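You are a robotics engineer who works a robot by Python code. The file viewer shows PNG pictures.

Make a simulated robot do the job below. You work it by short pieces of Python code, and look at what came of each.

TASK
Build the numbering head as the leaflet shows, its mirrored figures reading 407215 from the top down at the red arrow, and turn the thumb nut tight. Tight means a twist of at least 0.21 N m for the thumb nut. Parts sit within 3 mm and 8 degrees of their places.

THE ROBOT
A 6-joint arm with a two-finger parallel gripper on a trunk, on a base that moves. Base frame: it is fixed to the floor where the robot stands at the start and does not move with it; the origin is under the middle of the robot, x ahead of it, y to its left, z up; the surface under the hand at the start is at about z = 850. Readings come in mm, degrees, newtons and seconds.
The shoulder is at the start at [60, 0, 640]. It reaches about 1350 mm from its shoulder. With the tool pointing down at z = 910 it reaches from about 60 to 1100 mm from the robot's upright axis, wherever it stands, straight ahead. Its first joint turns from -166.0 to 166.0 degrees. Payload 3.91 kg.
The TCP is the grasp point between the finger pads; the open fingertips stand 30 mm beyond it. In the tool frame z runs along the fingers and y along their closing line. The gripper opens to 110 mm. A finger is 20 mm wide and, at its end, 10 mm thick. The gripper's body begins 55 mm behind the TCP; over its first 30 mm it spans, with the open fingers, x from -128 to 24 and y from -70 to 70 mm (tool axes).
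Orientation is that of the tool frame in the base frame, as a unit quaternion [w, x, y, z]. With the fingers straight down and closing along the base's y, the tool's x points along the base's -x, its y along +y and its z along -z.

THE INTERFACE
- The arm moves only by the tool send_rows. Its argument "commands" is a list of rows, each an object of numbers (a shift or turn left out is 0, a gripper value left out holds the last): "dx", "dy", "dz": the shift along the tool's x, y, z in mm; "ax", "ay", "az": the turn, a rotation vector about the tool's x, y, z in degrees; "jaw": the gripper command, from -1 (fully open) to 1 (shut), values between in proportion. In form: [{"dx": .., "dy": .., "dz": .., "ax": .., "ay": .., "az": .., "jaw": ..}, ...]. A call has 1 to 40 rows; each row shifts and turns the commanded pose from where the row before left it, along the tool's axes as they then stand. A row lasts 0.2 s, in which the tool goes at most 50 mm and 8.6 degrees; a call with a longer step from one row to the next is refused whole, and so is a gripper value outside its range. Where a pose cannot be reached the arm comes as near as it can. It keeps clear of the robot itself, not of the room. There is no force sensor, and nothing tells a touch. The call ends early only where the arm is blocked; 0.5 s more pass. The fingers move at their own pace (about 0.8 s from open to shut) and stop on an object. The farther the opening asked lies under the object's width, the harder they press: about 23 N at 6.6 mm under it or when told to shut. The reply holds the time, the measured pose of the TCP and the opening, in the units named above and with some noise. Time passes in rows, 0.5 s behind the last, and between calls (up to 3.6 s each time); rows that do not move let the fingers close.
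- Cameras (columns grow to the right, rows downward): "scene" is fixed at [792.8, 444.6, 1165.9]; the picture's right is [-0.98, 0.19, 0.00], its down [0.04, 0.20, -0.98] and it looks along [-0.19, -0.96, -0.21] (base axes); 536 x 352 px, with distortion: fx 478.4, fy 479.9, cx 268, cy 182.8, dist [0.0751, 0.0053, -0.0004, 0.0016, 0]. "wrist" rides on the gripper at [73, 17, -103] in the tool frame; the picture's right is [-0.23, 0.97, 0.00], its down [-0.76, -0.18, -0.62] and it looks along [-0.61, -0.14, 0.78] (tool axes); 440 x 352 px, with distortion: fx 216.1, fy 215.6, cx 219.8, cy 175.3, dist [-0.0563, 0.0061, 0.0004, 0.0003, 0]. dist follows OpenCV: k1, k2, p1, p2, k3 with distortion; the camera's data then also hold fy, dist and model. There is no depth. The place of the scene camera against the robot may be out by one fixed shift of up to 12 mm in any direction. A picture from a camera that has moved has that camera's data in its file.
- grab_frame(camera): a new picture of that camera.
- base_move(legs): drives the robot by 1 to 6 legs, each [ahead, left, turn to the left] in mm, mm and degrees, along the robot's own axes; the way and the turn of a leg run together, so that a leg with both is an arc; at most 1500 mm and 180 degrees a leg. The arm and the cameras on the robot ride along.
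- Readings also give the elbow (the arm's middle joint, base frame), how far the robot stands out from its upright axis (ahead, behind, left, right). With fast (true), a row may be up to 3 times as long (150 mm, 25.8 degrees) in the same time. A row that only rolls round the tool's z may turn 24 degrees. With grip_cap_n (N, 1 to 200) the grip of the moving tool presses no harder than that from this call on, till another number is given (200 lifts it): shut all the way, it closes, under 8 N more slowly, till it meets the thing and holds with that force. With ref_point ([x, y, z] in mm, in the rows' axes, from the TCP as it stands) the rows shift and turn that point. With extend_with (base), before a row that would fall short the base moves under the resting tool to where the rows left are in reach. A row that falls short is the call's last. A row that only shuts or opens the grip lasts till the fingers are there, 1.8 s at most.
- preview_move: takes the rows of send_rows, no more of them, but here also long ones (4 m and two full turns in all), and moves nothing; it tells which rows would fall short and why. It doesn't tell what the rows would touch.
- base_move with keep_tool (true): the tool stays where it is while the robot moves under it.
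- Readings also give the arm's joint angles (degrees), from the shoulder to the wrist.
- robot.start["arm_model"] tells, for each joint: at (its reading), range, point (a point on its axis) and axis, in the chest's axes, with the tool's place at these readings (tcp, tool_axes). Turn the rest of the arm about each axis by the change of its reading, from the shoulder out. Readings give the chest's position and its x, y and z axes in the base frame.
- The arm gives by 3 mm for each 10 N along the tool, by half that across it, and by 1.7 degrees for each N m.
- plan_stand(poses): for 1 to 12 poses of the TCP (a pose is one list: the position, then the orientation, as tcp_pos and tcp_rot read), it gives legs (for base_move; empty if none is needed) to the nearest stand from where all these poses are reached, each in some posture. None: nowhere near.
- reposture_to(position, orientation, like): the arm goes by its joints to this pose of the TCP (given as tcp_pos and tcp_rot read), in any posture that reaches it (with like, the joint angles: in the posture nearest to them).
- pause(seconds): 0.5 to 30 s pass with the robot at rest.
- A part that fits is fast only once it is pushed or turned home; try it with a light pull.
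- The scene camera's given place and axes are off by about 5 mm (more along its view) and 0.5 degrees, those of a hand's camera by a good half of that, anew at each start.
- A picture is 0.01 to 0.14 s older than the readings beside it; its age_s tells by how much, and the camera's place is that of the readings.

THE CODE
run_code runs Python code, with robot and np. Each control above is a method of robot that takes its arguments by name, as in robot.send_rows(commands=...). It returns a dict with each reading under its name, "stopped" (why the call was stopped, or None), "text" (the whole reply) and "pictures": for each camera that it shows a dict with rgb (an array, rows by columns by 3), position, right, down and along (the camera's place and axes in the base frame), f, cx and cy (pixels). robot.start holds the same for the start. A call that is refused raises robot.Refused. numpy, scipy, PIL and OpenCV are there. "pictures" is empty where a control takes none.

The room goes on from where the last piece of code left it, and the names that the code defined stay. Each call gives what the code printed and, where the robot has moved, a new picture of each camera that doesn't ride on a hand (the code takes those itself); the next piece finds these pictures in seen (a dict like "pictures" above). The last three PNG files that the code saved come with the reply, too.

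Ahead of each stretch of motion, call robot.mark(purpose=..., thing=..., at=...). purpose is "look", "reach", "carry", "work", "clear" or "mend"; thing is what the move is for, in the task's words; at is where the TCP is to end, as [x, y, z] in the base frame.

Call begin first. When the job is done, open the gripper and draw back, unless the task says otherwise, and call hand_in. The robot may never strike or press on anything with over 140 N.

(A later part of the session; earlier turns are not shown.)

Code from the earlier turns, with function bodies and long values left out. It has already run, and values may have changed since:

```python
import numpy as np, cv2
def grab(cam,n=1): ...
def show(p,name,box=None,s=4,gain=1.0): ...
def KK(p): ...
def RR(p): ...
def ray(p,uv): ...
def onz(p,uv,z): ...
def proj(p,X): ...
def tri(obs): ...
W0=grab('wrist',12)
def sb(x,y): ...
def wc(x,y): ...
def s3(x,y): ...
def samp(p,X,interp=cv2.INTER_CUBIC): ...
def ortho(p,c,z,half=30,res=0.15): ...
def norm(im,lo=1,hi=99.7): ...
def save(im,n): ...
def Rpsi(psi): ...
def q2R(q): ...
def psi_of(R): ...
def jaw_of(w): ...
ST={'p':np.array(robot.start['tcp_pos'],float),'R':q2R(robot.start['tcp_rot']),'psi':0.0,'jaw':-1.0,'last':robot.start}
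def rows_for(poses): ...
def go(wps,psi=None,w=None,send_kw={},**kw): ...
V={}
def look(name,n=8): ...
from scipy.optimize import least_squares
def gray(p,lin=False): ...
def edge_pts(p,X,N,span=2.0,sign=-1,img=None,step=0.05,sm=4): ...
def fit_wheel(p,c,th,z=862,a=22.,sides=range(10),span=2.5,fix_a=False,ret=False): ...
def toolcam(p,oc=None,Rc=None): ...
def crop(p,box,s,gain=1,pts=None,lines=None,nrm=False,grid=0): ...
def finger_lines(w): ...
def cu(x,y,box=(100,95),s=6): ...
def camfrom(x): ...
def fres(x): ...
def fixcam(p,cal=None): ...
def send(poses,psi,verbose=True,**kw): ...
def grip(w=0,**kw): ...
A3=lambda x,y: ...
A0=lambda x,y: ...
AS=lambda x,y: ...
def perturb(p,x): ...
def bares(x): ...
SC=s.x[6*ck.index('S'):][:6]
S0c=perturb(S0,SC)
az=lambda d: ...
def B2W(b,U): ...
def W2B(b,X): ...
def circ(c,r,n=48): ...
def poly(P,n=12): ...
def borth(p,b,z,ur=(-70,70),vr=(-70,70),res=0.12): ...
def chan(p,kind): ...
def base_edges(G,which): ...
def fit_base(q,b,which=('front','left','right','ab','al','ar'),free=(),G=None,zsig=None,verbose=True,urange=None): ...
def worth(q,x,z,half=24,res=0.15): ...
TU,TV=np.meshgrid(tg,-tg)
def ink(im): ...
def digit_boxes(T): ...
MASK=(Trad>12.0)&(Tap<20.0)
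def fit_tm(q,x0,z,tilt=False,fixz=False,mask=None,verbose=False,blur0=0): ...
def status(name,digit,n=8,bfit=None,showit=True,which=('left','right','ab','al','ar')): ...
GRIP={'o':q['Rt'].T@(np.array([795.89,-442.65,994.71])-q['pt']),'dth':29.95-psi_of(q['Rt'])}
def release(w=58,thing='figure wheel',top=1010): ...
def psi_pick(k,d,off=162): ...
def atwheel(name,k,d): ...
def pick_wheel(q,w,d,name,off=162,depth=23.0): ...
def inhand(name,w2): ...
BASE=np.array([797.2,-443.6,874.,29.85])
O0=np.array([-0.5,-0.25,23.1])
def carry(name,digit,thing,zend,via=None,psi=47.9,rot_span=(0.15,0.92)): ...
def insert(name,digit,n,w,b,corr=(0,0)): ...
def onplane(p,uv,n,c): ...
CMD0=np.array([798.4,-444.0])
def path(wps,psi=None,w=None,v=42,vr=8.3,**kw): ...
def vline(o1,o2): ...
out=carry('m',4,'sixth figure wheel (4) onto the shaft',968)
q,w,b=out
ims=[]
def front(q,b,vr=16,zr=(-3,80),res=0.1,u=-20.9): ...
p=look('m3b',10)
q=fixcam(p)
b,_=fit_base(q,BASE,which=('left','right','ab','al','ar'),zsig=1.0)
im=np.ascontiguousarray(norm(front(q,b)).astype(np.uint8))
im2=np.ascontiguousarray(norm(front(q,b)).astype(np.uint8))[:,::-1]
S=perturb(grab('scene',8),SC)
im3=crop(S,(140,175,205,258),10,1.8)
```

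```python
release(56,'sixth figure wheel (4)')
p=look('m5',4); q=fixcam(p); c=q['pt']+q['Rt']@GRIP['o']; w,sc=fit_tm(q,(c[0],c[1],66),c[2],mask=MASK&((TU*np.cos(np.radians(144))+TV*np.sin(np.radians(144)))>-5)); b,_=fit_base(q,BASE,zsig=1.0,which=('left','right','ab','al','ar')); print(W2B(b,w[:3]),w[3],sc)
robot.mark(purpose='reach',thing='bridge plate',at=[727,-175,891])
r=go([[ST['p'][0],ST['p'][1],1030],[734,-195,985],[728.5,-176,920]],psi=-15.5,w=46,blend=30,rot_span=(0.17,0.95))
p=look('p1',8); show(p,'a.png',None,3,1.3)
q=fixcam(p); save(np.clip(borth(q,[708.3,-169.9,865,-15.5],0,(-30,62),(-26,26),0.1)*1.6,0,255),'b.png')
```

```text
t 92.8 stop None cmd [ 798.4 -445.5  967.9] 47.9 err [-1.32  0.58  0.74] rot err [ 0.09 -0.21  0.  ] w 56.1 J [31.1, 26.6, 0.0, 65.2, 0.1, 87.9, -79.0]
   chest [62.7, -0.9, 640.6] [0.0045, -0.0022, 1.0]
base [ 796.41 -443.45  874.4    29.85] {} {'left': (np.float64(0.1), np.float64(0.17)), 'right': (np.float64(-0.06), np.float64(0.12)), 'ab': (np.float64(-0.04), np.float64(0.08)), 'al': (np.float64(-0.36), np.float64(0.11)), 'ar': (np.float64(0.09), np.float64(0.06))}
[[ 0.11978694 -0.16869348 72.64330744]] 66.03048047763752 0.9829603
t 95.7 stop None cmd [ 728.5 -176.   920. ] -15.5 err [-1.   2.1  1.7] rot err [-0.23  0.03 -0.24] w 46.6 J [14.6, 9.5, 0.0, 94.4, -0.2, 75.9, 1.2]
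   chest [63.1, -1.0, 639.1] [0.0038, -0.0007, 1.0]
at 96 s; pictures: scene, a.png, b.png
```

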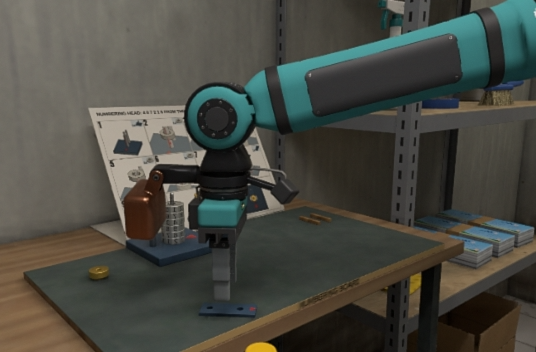

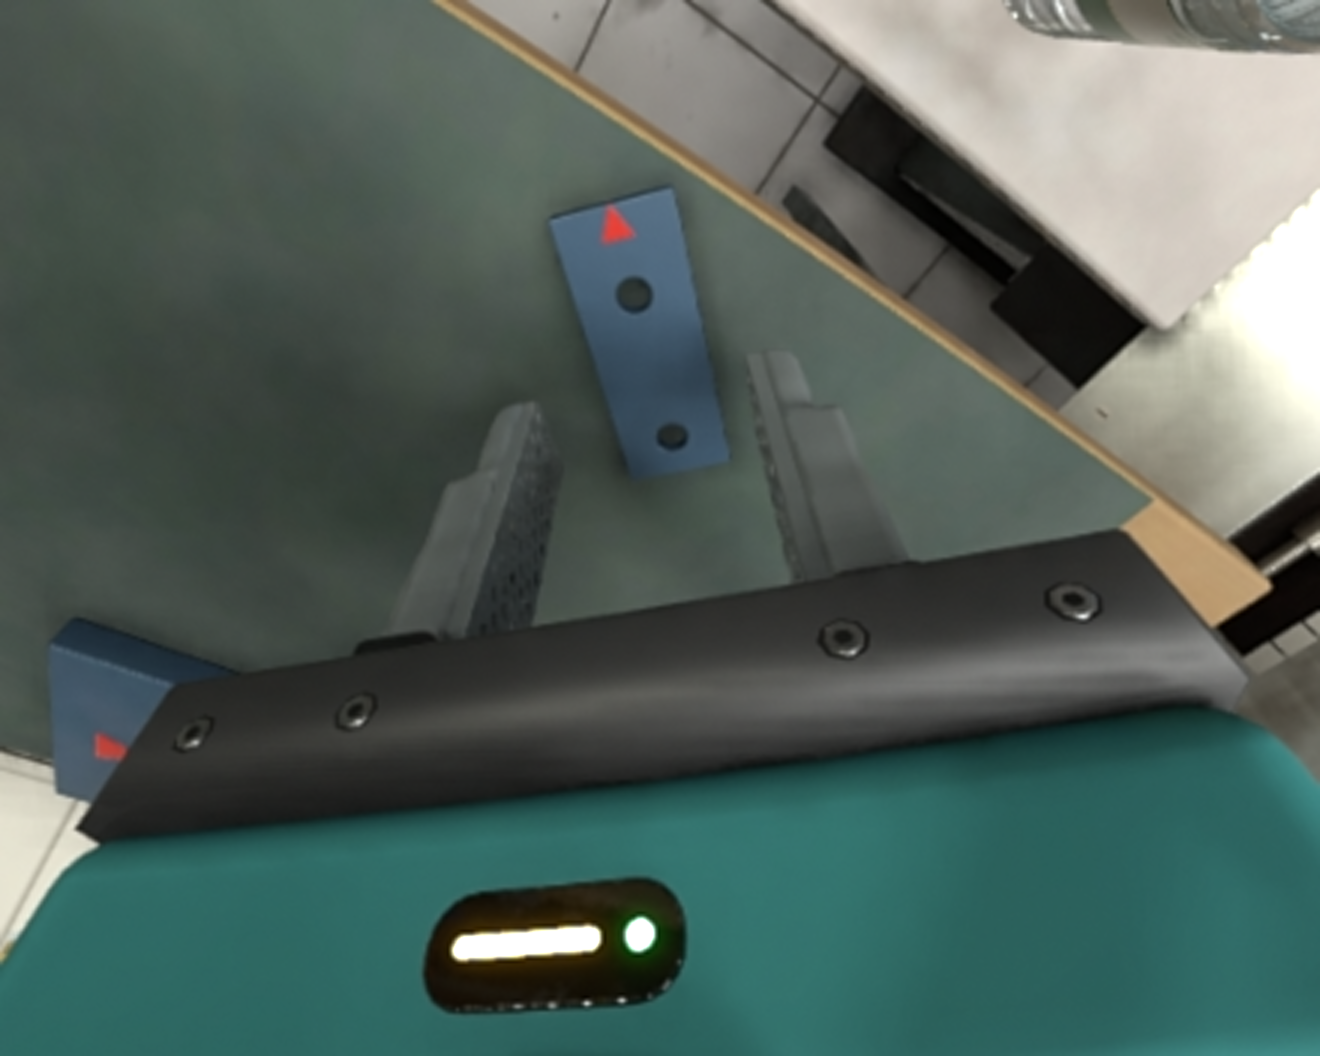

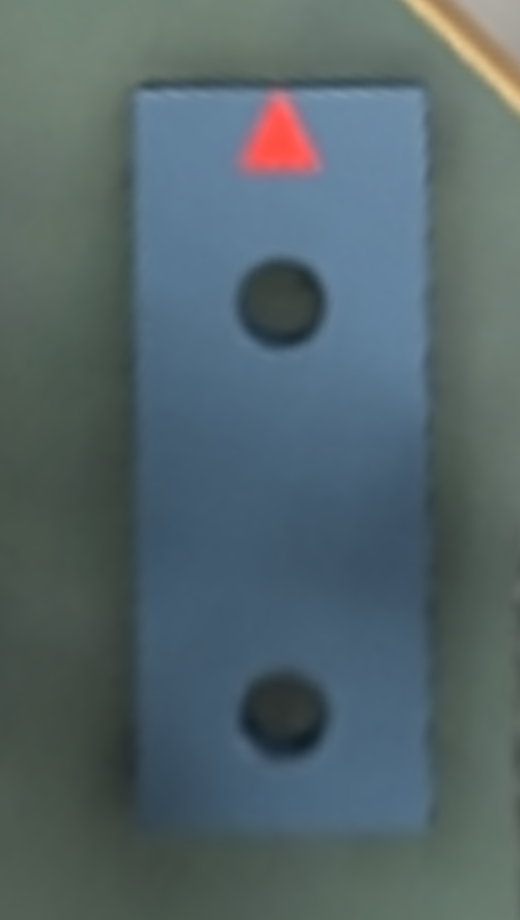

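```python
PG=dict(L=41.2,r=4.6,hw=14.75)
def fit_plate(q,x,fixz=True,free=(),G=None,sides=True,verbose=True,holes=(0,1),arcs=None):
    """x: shaft-hole centre (x,y,z top), turn"""
    G=dict(PG if G is None else G); x=np.array(x,float); img=chan(q,'B'); z0=x[2]
    for it in range(4):
        M={}
        for h in holes:
            t=np.radians(np.arange(0,360,12) if arcs is None else arcs[h]); n=np.c_[np.cos(t),np.sin(t),0*t]; U=n*G['r']+[h*G['L'],0,0]; X=B2W(x,U); N=B2W(x,U+n)-X
            uv,st,_=edge_pts(q,X,N,2.5 if it<2 else 1.2,sign=1 if arcs is None else 0,img=img); M[h]=uv[st>0.3*np.median(st)]
        if sides:
            for s_ in(-1,1):
                u=np.r_[np.linspace(-19,2,14),np.linspace(38,50,8)]; U=np.c_[u,0*u+s_*G['hw'],0*u]; X=B2W(x,U); N=B2W(x,U+[0,s_,0])-X
                uv,st,_=edge_pts(q,X,N,2.5 if it<2 else 1.2,sign=0 if arcs is not None else -1,img=img); M['s%d'%s_]=uv[st>0.3*np.median(st)]
        def f(y,det=False):
            G2=dict(G); G2.update(zip(free,y[4:])); r={}
            for k,uv in M.items():
                P=W2B(y[:4],onz(q,uv,y[2]))
                r[k]=np.hypot(P[:,0]-k*G2['L'],P[:,1])-G2['r'] if k in(0,1) else P[:,1]*int(k[1:])-G2['hw']
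            if det: return r
            return np.r_[np.concatenate(list(r.values())),(y[2]-z0)*(100 if fixz else 0.02)]
        s=least_squares(f,np.r_[x,[G[k] for k in free]],loss='soft_l1',f_scale=0.1); x=s.x[:4]; G.update(zip(free,s.x[4:]))
    if verbose: print('plate',x.round(2),{k:round(float(G[k]),2) for k in free},{k:(round(float(v.mean()),2),round(float(v.std()),2)) for k,v in f(s.x,True).items()})
    return x,G
for k in('p1','c3'):
    q=fixcam(V[k]); print(q['pt'].round(2)); x,G=fit_plate(q,[709,-168.5 if k=='p1' else -172.5,863.5,-15.5],free=('L','r','hw'))
q=fixcam(V['c3']); x,G=fit_plate(q,[709,-172.5,863.5,-15.5],free=('L','r','hw'),verbose=False)
Uu,Z=np.meshgrid(np.arange(-25,57,.06),np.arange(4,-10,-.06))
im=np.ascontiguousarray(np.clip(samp(q,B2W(x,np.c_[Uu.ravel(),np.full(Uu.size,-G['hw']),Z.ravel()]).reshape(*Uu.shape,3))*2.5,0,255).astype(np.uint8))
for z in range(0,8): cv2.line(im,(0,int((4+z)/.06)),(120 if z%5==0 else 60,int((4+z)/.06)),(255,255,0))
save(im,'a.png')
print(tri([(fixcam(W0),s3(1100,357)),(S0c,s3(783,1040))]))
```

```text
[ 727.56 -173.55  921.51]
plate [ 709.55 -168.29  863.5   -15.15] {'L': 41.56, 'r': 4.46, 'hw': 14.66} {0: (0.05, 0.04), 1: (-0.07, 0.1), 's-1': (0.02, 0.08), 's1': (-0.04, 0.14)}
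[ 740.52 -306.4   910.8 ]
plate [ 708.87 -171.68  863.5   -15.43] {'L': 41.32, 'r': 4.46, 'hw': 14.69} {0: (0.03, 0.1), 1: (-0.03, 0.09), 's-1': (0.01, 0.03), 's1': (-0.03, 0.08)}
(array([709.78342937,  13.06761815, 913.18364361]), [array([-0.6,  1.8]), array([3.5, 1.4])])
at 96 s; pictures: a.png
```

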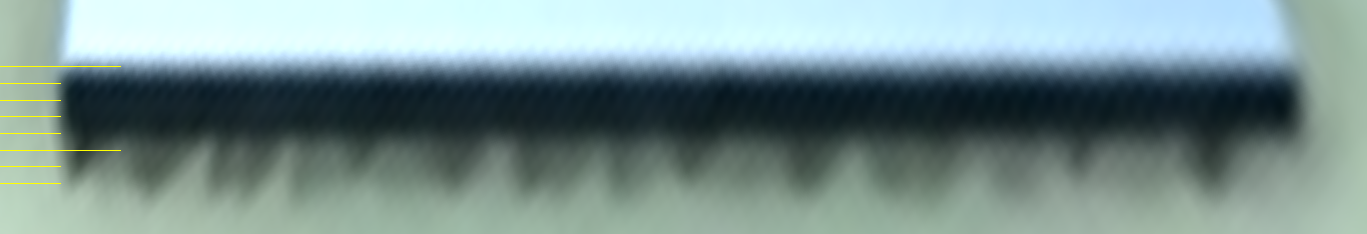

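```python
q=fixcam(V['p1']); PX,G=fit_plate(q,[709,-168.5,863.5,-15.5],free=('L','r','hw'),verbose=False); PG.update(r=4.46,hw=14.68,L=41.3)
e=ST['p']+[0.8,0.1,-28.6]
r=go([e+[0,0,10],e],psi=-15.1,w=39,v=9,blend=5)
p=look('p2',6); q=fixcam(p); x,G=fit_plate(q,PX,fixz=False); print(q['pt'].round(2),psi_of(q['Rt']),'in tool',(q['Rt'].T@(x[:3]-q['pt'])).round(2))
show(p,'a.png',(100,50,350,230),5,1.5)
S=perturb(grab('scene',6),SC); save(crop(S,(185,270,270,330),14,1.8),'b.png')
```

```text
t 97.1 stop None cmd [ 729.3 -175.9  891.4] -15.1 err [-2.1  3.   1.9] rot err [-0.1   0.13 -0.07] w 39.9 J [14.6, 10.0, 0.0, 96.9, -0.2, 73.0, 0.7]
   chest [63.1, -1.0, 639.1] [0.0038, -0.0007, 1.0]
plate [ 708.5  -170.07  863.26  -15.23] {} {0: (0.04, 0.07), 1: (-0.06, 0.13), 's-1': (-0.08, 0.09), 's1': (-0.06, 0.16)}
[ 726.2  -175.08  891.04] -15.29497593374894 in tool [18.37  0.31 27.79]
at 97 s; pictures: scene, a.png, b.png
```

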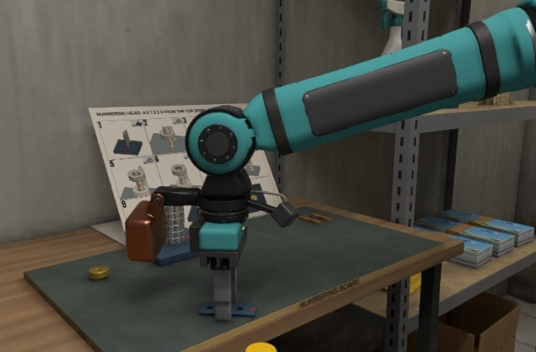

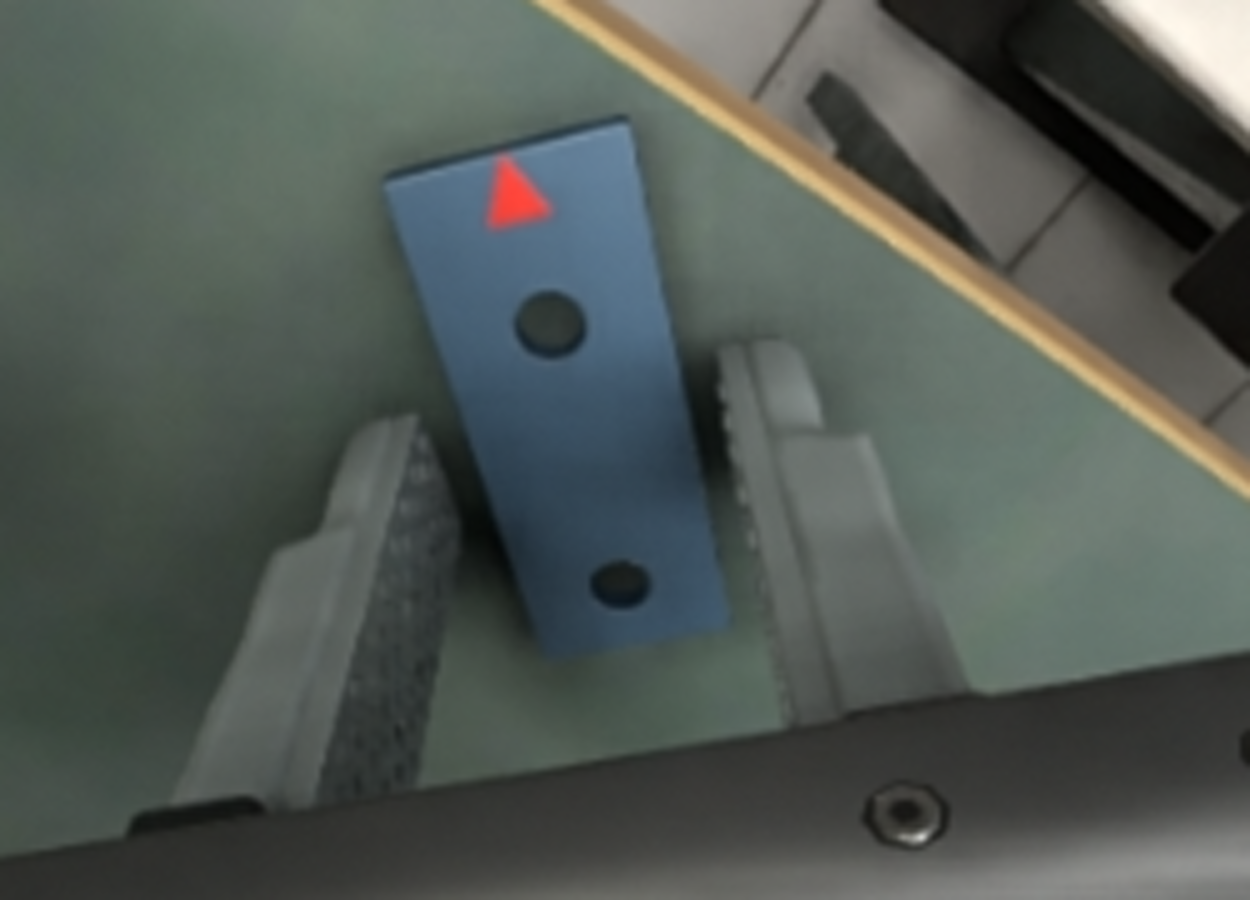

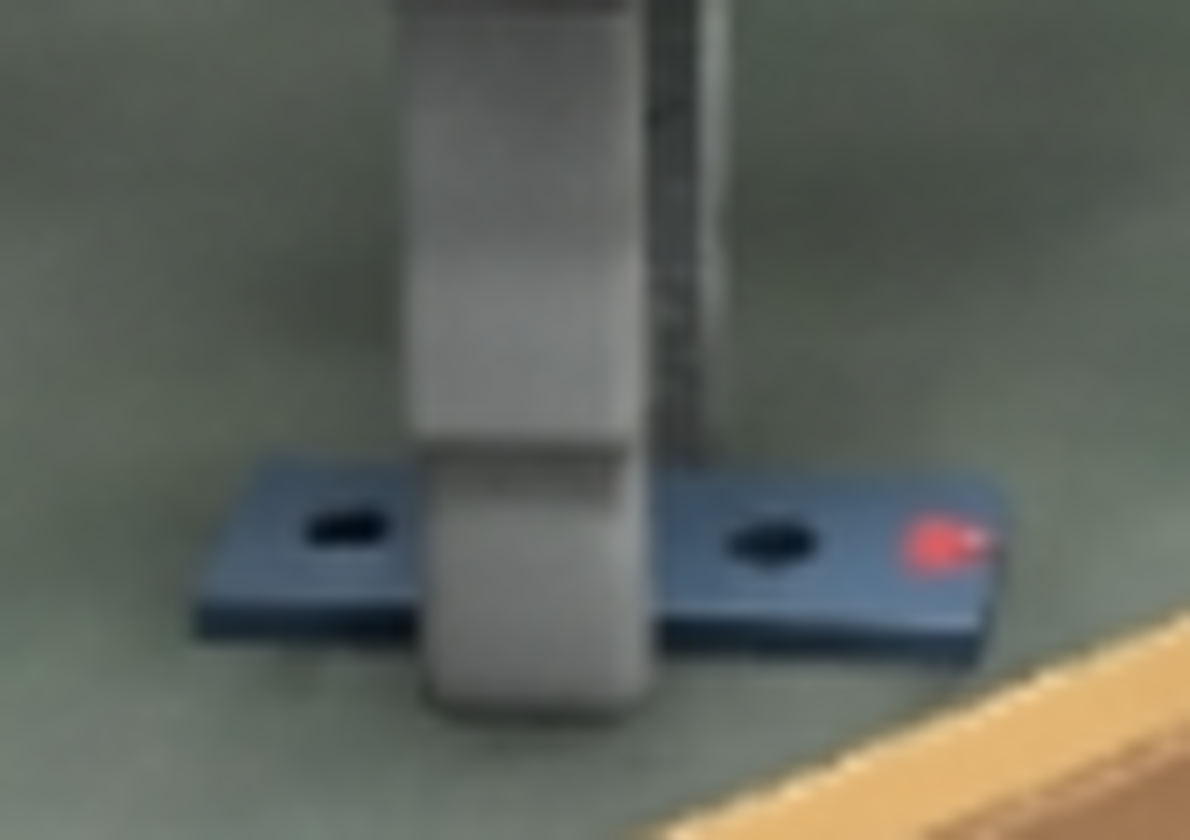

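```python
grip(0)
p=look('p3',6); q=fixcam(p); x,G=fit_plate(q,x,fixz=False); print(q['pt'].round(2),psi_of(q['Rt']),'in tool',(q['Rt'].T@(x[:3]-q['pt'])).round(2))
PGRIP=dict(o=q['Rt'].T@(x[:3]-q['pt']),dth=x[3]-psi_of(q['Rt']))
show(p,'a.png',(100,50,350,230),5,1.5)
# the post's pin and the shaft's tip in the base's own frame
ims=[]
for k in('h2','j2','m3b','l4','k4'):
    q=fixcam(V[k]); b,_=fit_base(q,BASE,which=('left','right','ab','al','ar'),zsig=1.0,verbose=False)
    L=[proj(q,B2W(b,circ([41.2,0,z],r))) for z,r in((72,6),(80,4))]
    ims.append(crop(q,(198,160,228,205),10,1.7,lines=L))
save(np.hstack(ims),'b.png')
```

```text
t 98.3 stop None cmd [ 729.3 -175.9  891.4] -15.1 err [-2.2  2.6  1.7] rot err [ 0.02  0.11 -0.07] w 29.4 J [14.6, 10.0, 0.0, 96.9, -0.1, 73.0, 0.6]
   chest [63.1, -0.9, 639.2] [0.0037, -0.0007, 1.0]
plate [ 708.69 -169.65  864.13  -15.11] {} {0: (0.04, 0.08), 1: (-0.07, 0.12), 's-1': (-0.06, 0.11), 's1': (-0.1, 0.08)}
[ 726.59 -174.31  891.47] -15.171441323112598 in tool [18.42 -0.12 27.38]
at 98 s; pictures: scene, a.png, b.png
```

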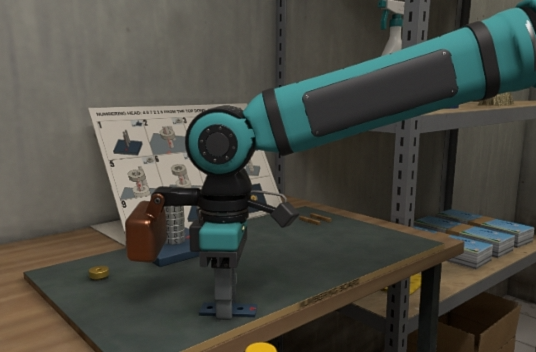

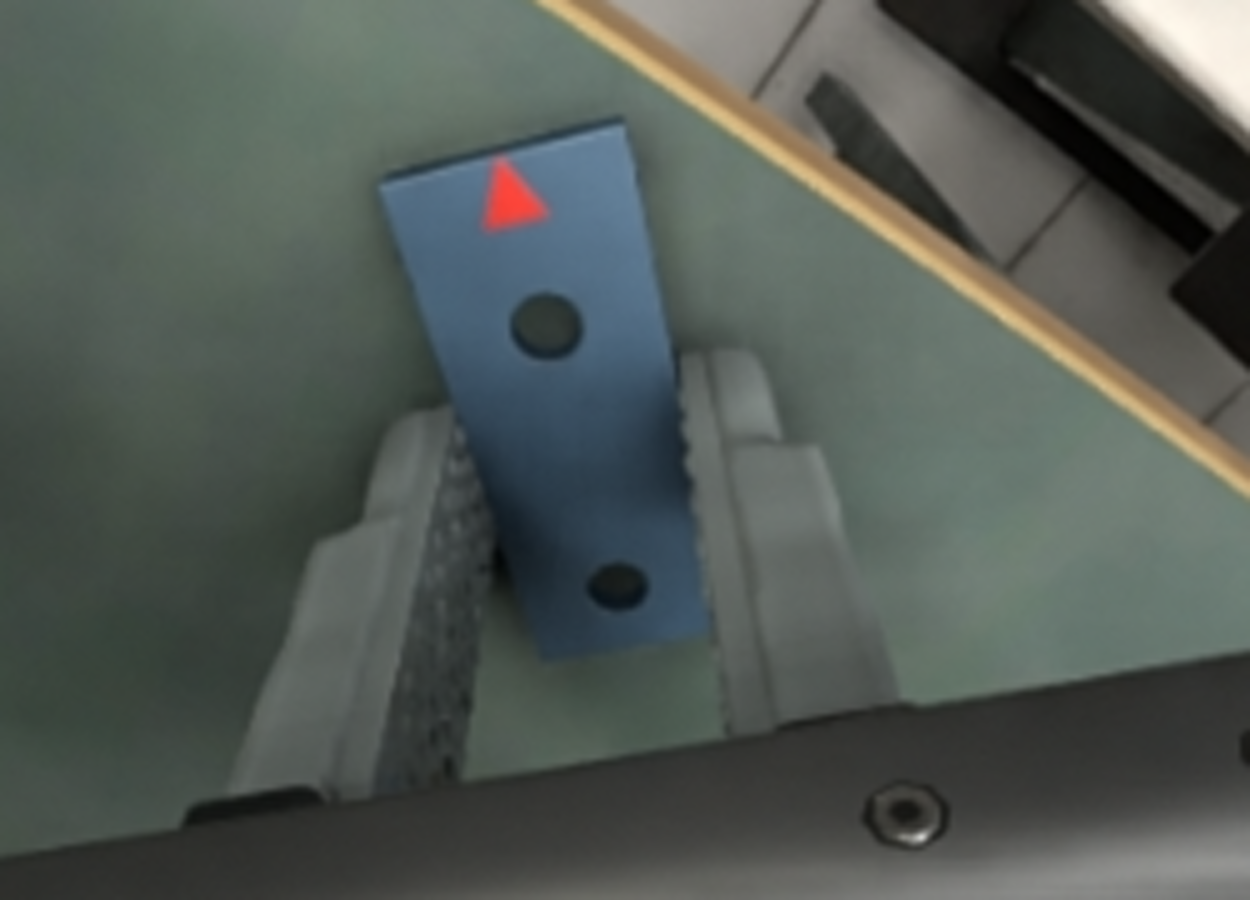

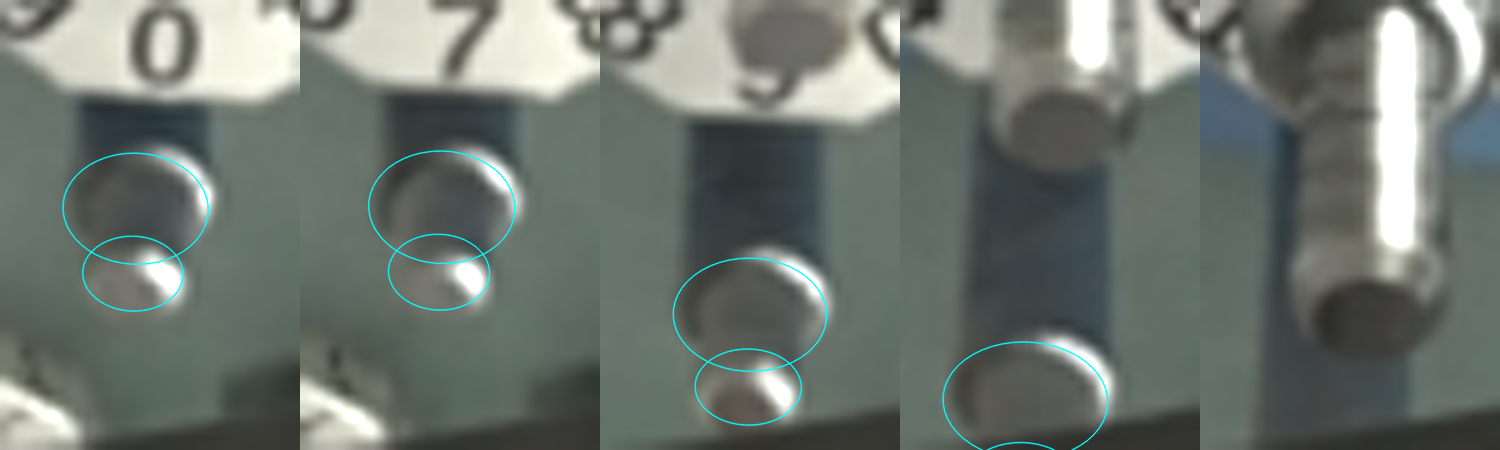

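```python
CS=CMD0+(Rpsi(47.9)@O0)[:2]
psi=29.85; c=CS-(Rpsi(psi)@PGRIP['o'])[:2]; print(c)
robot.mark(purpose='carry',thing='bridge plate onto the shaft and post',at=[813,-434,979])
p0=ST['p']
go([[p0[0]+3,p0[1]-8,1025],[c[0],c[1],1008]],psi=psi,blend=80,rot_span=(0.15,0.92))
def pstatus(name,n=6,arcs=None,holes=(0,1)):
    p=look(name,n); q=fixcam(p); c=q['pt']+q['Rt']@PGRIP['o']
    x,_=fit_plate(q,[*c,psi_of(q['Rt'])+PGRIP['dth']],fixz=True,arcs=arcs,holes=holes)
    b,_=fit_base(q,BASE,which=('left','right','ab','al','ar'),zsig=1.0,urange=(-45,15))
    for nm,y in(('fit',x),('as gripped',np.r_[c,psi_of(q['Rt'])+PGRIP['dth']])):
        print(name,nm,'in tool',(q['Rt'].T@(y[:3]-q['pt'])).round(2),'world',(y[:2]-b[:2]).round(2),'hole1',W2B(b,y[:3])[0].round(2),'hole2',W2B(b,B2W(y,[PG['L'],0,0]))[0].round(2),'dth',round(y[3]-b[3],2))
    L=[proj(q,B2W(b,circ([u,0,z],r))) for u,z,r in((0,93,2.7),(41.2,81,2.5))]+[proj(q,B2W(x,circ([u,0,0],4.46))) for u in(0,PG['L'])]
    save(np.hstack([crop(q,(165,40,260,195),7,1.5),crop(q,(165,40,260,195),7,1.5,lines=L)]),'a.png'); return q,x,b
q,x,b=pstatus('p4',arcs={0:np.arange(0,360,12),1:np.arange(0,360,12)}); show(q,'b.png',None,3,1.3)
```

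```text
[ 814.84252954 -434.52447899]
t 101.1 stop None cmd [ 814.8 -434.5 1008. ] 29.9 err [-1.94 -0.68 -0.6 ] rot err [-0.03  0.11 -0.05] w 29.4 J [30.0, 28.2, 0.0, 58.6, 0.0, 93.1, -59.8]
   chest [63.0, -1.4, 639.5] [0.0049, -0.0023, 1.0]
plate [ 796.58 -445.57  979.78   30.34] {} {0: (-0.03, 0.19), 1: (0.08, 0.22), 's-1': (-0.08, 0.38), 's1': (0.12, 0.17)}
base [ 796.2  -444.11  875.34   30.01] {} {'left': (np.float64(0.06), np.float64(0.2)), 'right': (np.float64(0.0), np.float64(0.14)), 'ab': (np.float64(-0.04), np.float64(0.05)), 'al': (np.float64(-0.13), np.float64(0.16)), 'ar': (np.float64(-0.02), np.float64(0.06))}
p4 fit in tool [18.32 -0.09 27.38] world [ 0.37 -1.46] hole1 [ -0.41  -1.45 104.43] hole2 [ 40.89  -1.22 104.43] dth 0.33
p4 as gripped in tool [18.42 -0.12 27.38] world [ 0.3  -1.54] hole1 [ -0.51  -1.48 104.43] hole2 [ 40.79  -1.55 104.43] dth -0.09
at 101 s; pictures: scene, a.png, b.png
```

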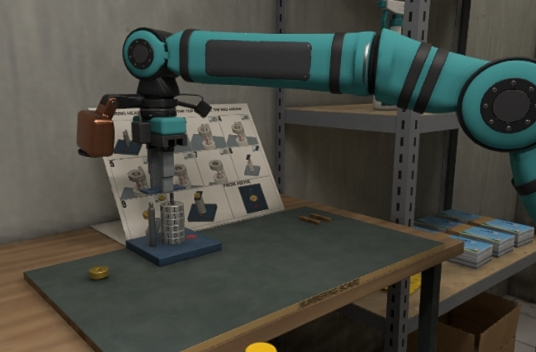

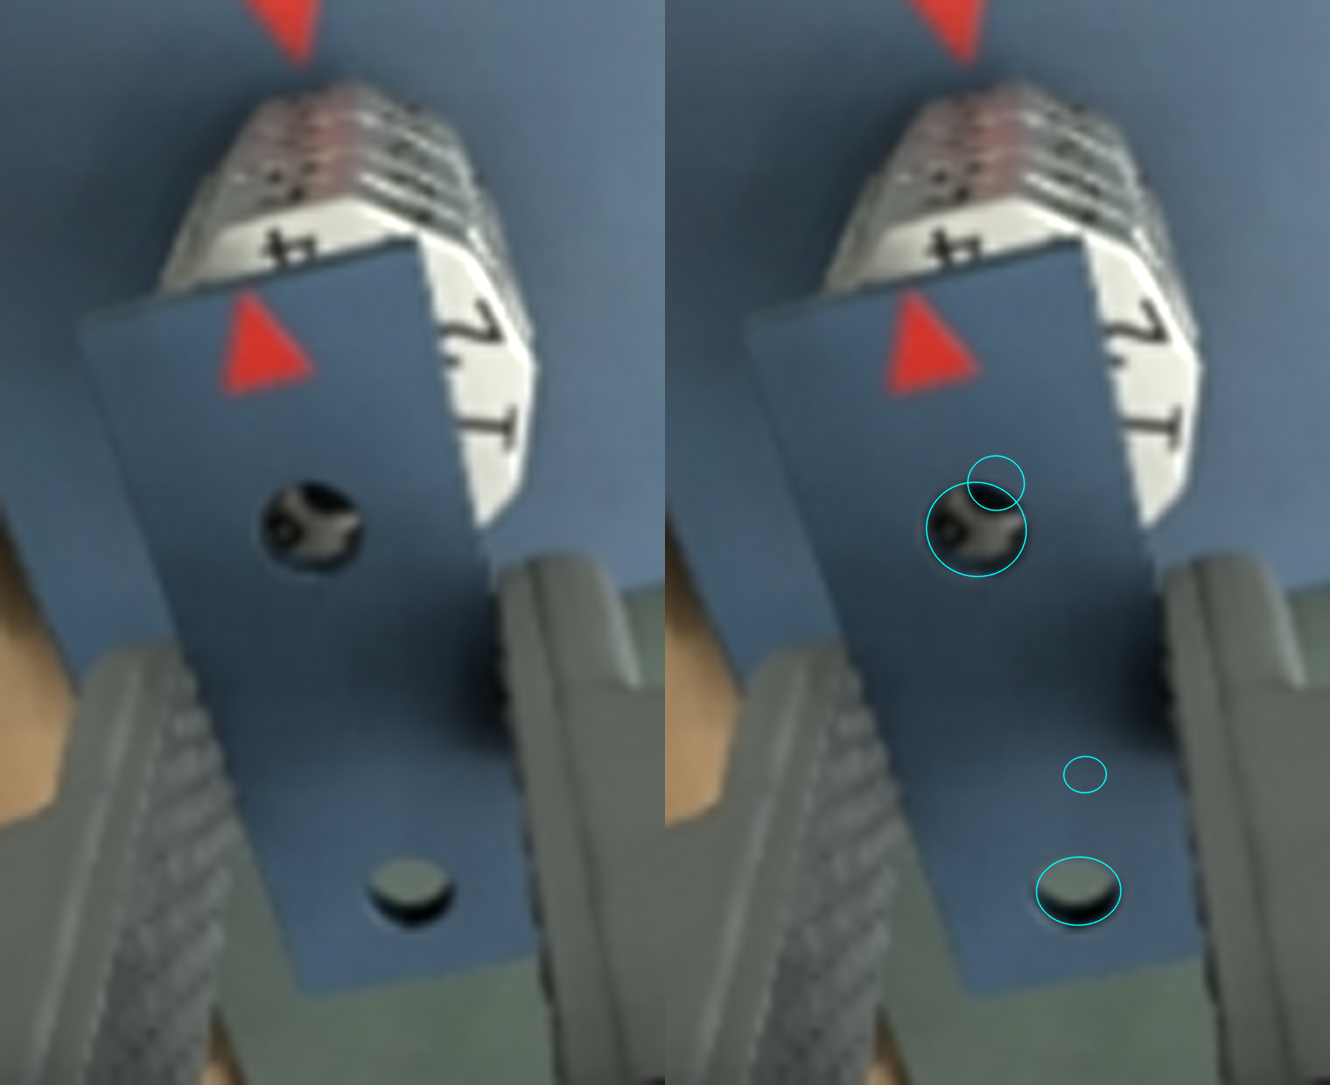

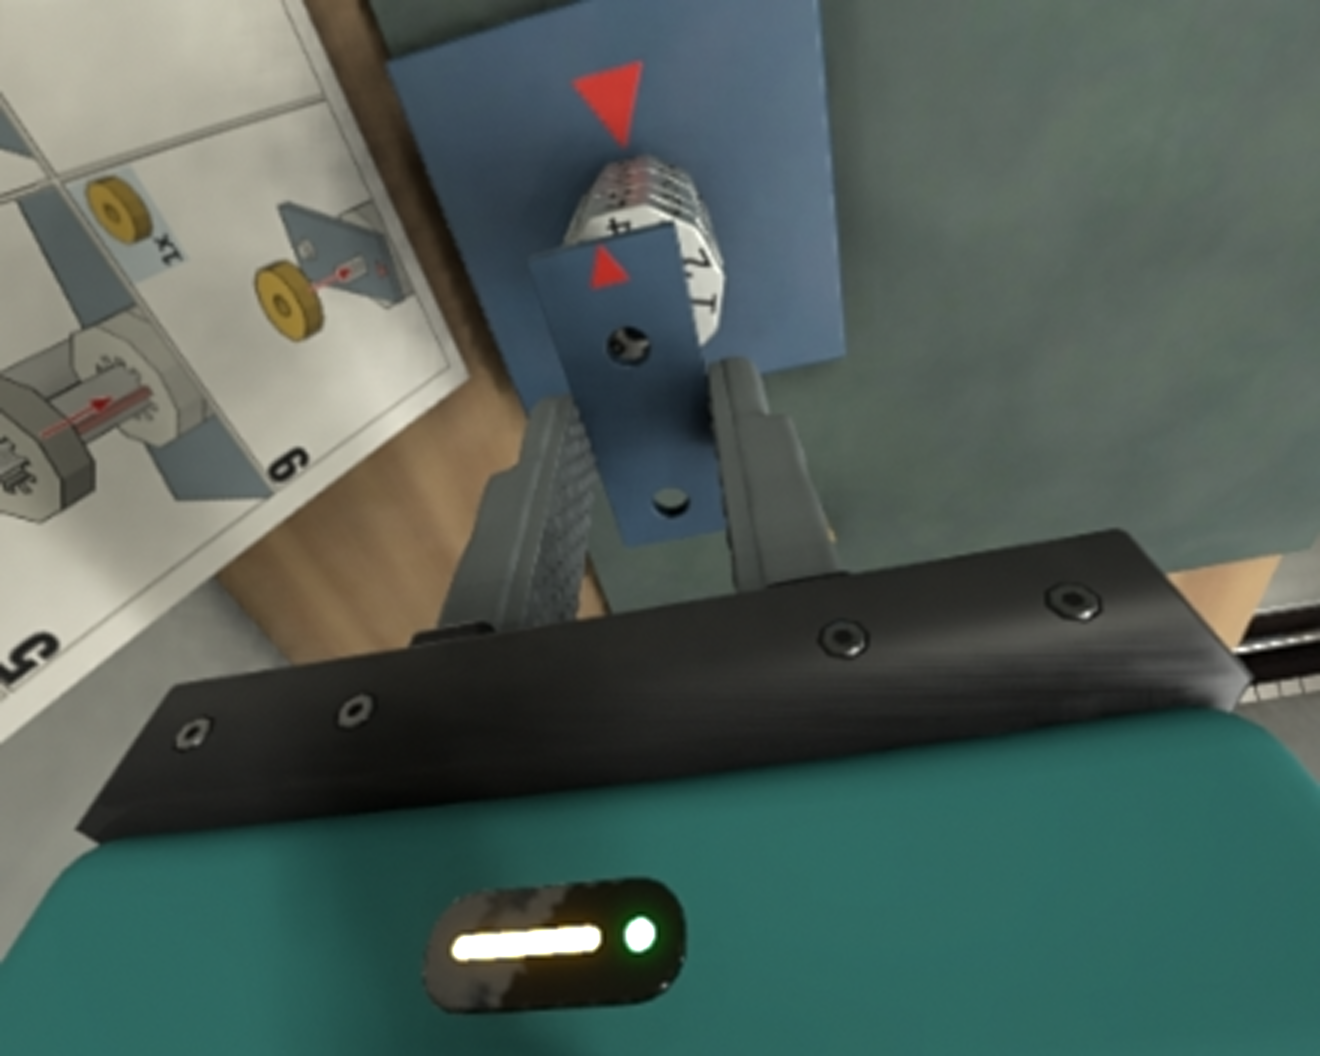

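```python
go([ST['p']+[-0.1,1.1,-5.5]],v=3.5)
AR={0:np.arange(0,360,12),1:np.arange(0,360,12)}
q,x,b=pstatus('p5',arcs=AR)
```

```text
t 101.8 stop None cmd [ 814.7 -433.4 1002.5] 29.9 err [-1.94  2.22 -0.5 ] rot err [-0.03  0.11 -0.05] w 29.4 J [29.9, 27.9, 0.0, 59.6, 0.0, 92.4, -59.7]
   chest [62.9, -1.3, 639.5] [0.0047, -0.0022, 1.0]
plate [ 796.98 -442.28  973.7    30.06] {} {0: (0.01, 0.27), 1: (0.07, 0.22), 's-1': (-0.09, 0.39), 's1': (0.03, 0.12)}
base [ 797.68 -443.45  874.07   29.77] {} {'left': (np.float64(0.07), np.float64(0.21)), 'right': (np.float64(-0.03), np.float64(0.14)), 'ab': (np.float64(-0.02), np.float64(0.06)), 'al': (np.float64(-0.16), np.float64(0.15)), 'ar': (np.float64(0.07), np.float64(0.09))}
p5 fit in tool [18.3  -0.04 27.38] world [-0.7   1.17] hole1 [-3.000e-02  1.360e+00  9.962e+01] hole2 [41.27  1.57 99.62] dth 0.29
p5 as gripped in tool [18.42 -0.12 27.38] world [-0.77  1.03] hole1 [-0.15  1.28 99.62] hole2 [41.15  1.27 99.62] dth -0.01
at 102 s; pictures: scene, a.png
```

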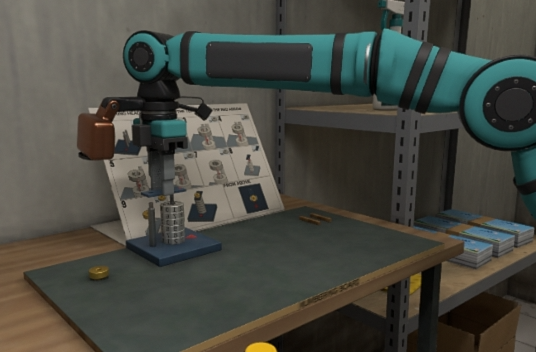

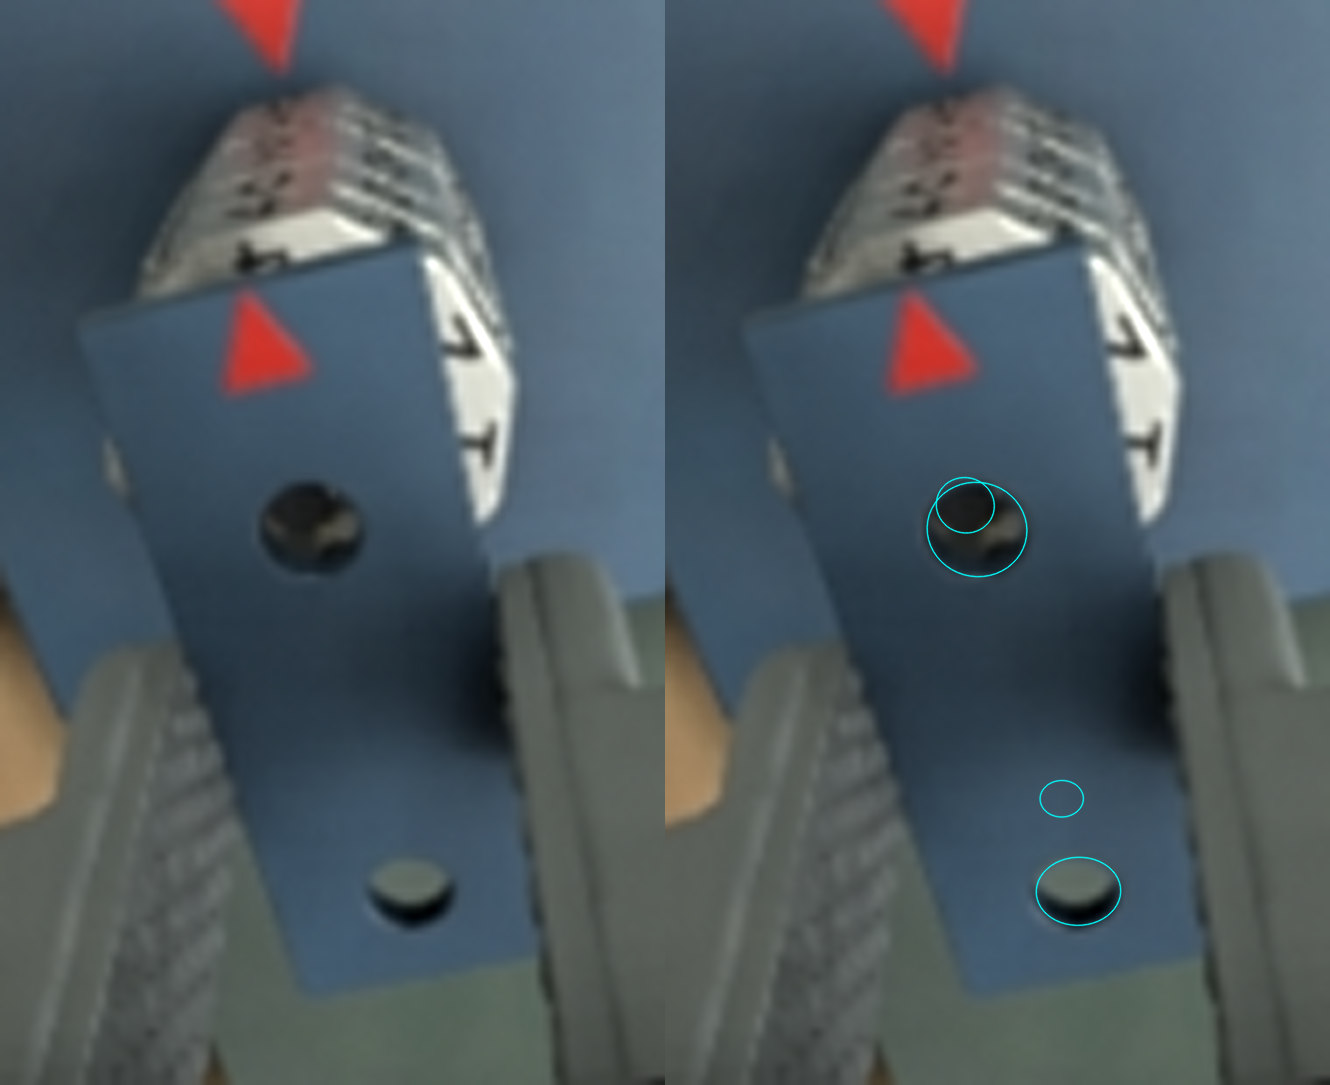

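```python
def gos(wps,hold=2,psi=None,w=None,send_kw={},**kw):
    poses,psi=path(wps,psi,w,**kw); poses=poses+[poses[-1]]*hold
    return send(poses,psi,**send_kw)
gos([ST['p']+[0.4,-0.8,-1.8]],v=1.2)
q,x,b=pstatus('p6',arcs=AR)
```

```text
t 103.5 stop None cmd [ 815.1 -434.2 1000.7] 29.9 err [-2.24  0.72  0.4 ] rot err [-0.03  0.11 -0.05] w 29.4 J [29.9, 27.9, 0.0, 59.6, 0.0, 92.3, -59.7]
   chest [62.9, -1.3, 639.5] [0.0048, -0.0022, 1.0]
plate [ 797.42 -442.64  972.38   30.15] {} {0: (-0.01, 0.24), 1: (0.08, 0.21), 's-1': (-0.11, 0.35), 's1': (0.12, 0.23)}
base [ 797.41 -443.42  873.9    29.84] {} {'left': (np.float64(0.05), np.float64(0.22)), 'right': (np.float64(-0.03), np.float64(0.11)), 'ab': (np.float64(-0.01), np.float64(0.08)), 'al': (np.float64(-0.1), np.float64(0.13)), 'ar': (np.float64(0.05), np.float64(0.08))}
p6 fit in tool [18.32 -0.07 27.38] world [0.01 0.78] hole1 [ 0.4   0.67 98.48] hole2 [41.7   0.9  98.48] dth 0.31
p6 as gripped in tool [18.42 -0.12 27.38] world [-0.06  0.69] hole1 [ 0.29  0.62 98.48] hole2 [41.59  0.59 98.48] dth -0.05
at 103 s; pictures: scene, a.png
```

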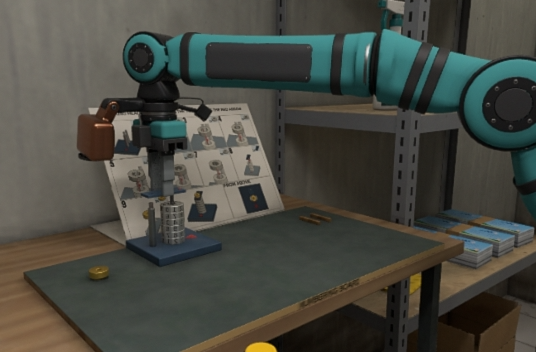

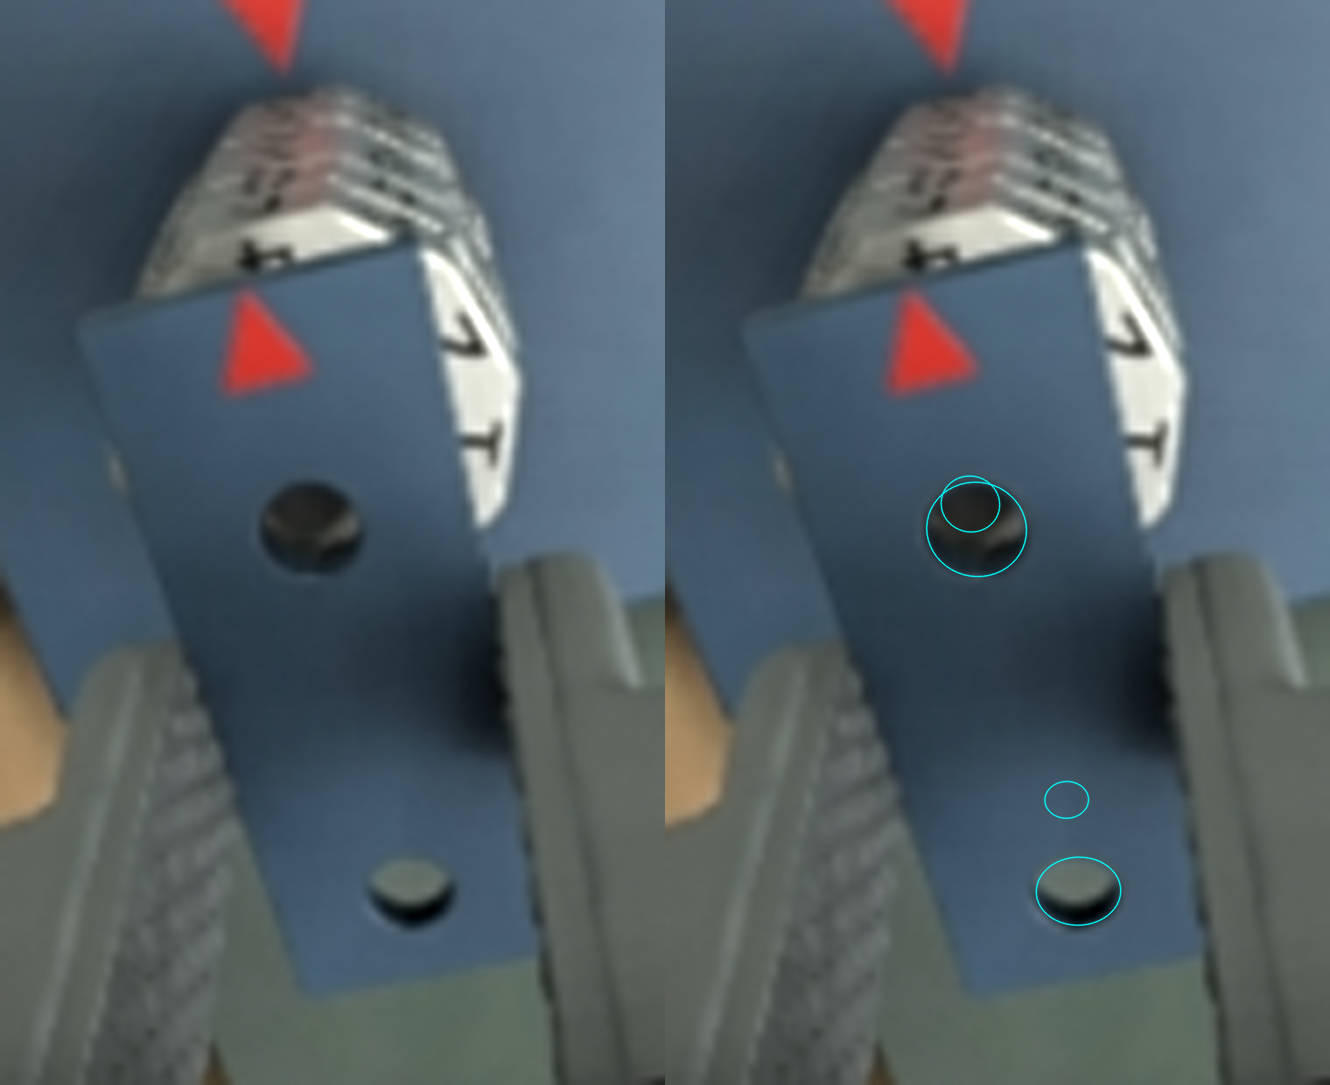

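```python
gos([ST['p']+[0,-0.5,-1.5],ST['p']+[0,-0.5,-8]],v=2.5,blend=1,hold=0)
q,x,b=pstatus('p7',arcs=AR,holes=(1,))
```

```text
t 104.9 stop None cmd [ 815.1 -434.7  992.7] 29.9 err [-1.64  1.12  0.2 ] rot err [-0.03  0.11 -0.05] w 29.4 J [29.9, 27.8, 0.0, 60.6, 0.0, 91.4, -59.7]
   chest [63.0, -1.3, 639.5] [0.0048, -0.0022, 1.0]
plate [ 795.6  -443.42  965.67   29.9 ] {} {1: (0.03, 0.21), 's-1': (-0.18, 0.33), 's1': (0.09, 0.36)}
base [ 796.15 -444.06  874.77   29.87] {} {'left': (np.float64(0.08), np.float64(0.17)), 'right': (np.float64(-0.03), np.float64(0.14)), 'ab': (np.float64(-0.01), np.float64(0.05)), 'al': (np.float64(-0.13), np.float64(0.12)), 'ar': (np.float64(0.06), np.float64(0.06))}
p7 fit in tool [18.26  0.06 27.38] world [-0.55  0.64] hole1 [-0.16  0.84 90.91] hole2 [41.14  0.86 90.91] dth 0.04
p7 as gripped in tool [18.42 -0.12 27.38] world [-0.61  0.4 ] hole1 [-0.33  0.65 90.91] hole2 [40.97  0.58 90.91] dth -0.11
at 105 s; pictures: scene, a.png
```

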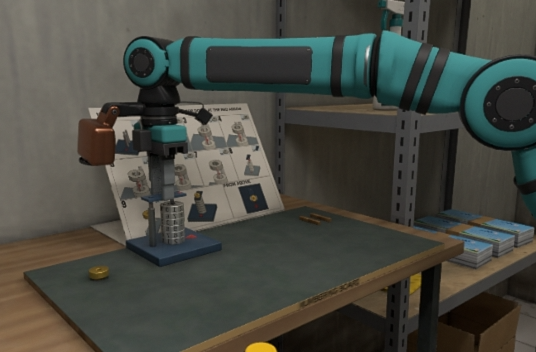

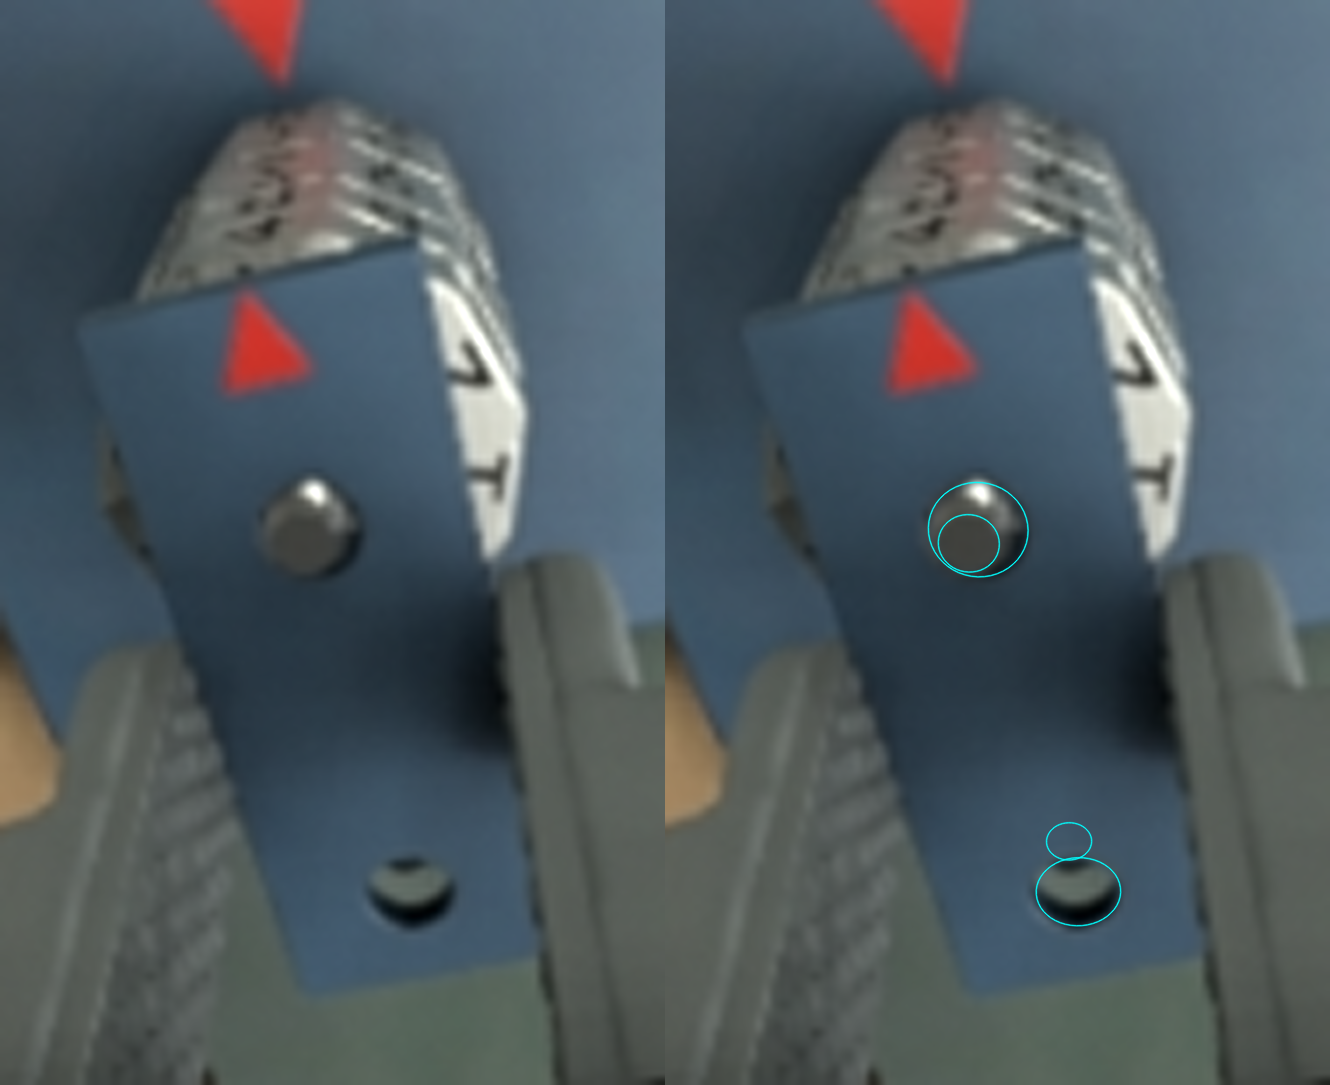

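```python
gos([ST['p']+[0.25,-0.3,-3],ST['p']+[0.25,-0.3,-13.8]],v=3,blend=1,hold=0)
q,x,b=pstatus('p8',arcs=AR,holes=())  if False else (None,None,None)
p=look('p8',6); q=fixcam(p); c=q['pt']+q['Rt']@PGRIP['o']; b,_=fit_base(q,BASE,which=('left','right','ab','al','ar'),zsig=1.0,urange=(-45,15)); print(W2B(b,c))
save(np.hstack([crop(V['p7'],(165,40,260,195),7,1.5),crop(q,(165,40,260,195),7,1.5)]),'a.png')
S=perturb(grab('scene',6),SC); save(crop(S,(135,170,205,258),12,1.8),'b.png')
```

```text
t 106.4 stop None cmd [ 815.4 -435.   978.9] 29.9 err [-1.09  2.02  1.9 ] rot err [-0.03  0.11 -0.05] w 29.4 J [29.9, 27.7, 0.0, 62.2, 0.0, 90.0, -59.7]
   chest [62.9, -1.3, 639.5] [0.0048, -0.0022, 1.0]
base [ 797.32 -442.88  874.9    29.72] {} {'left': (np.float64(0.05), np.float64(0.14)), 'right': (np.float64(-0.01), np.float64(0.13)), 'ab': (np.float64(-0.02), np.float64(0.07)), 'al': (np.float64(-0.13), np.float64(0.14)), 'ar': (np.float64(0.03), np.float64(0.07))}
[[ 0.2400554   0.24738376 77.44666479]]
at 106 s; pictures: scene, a.png, b.png
```

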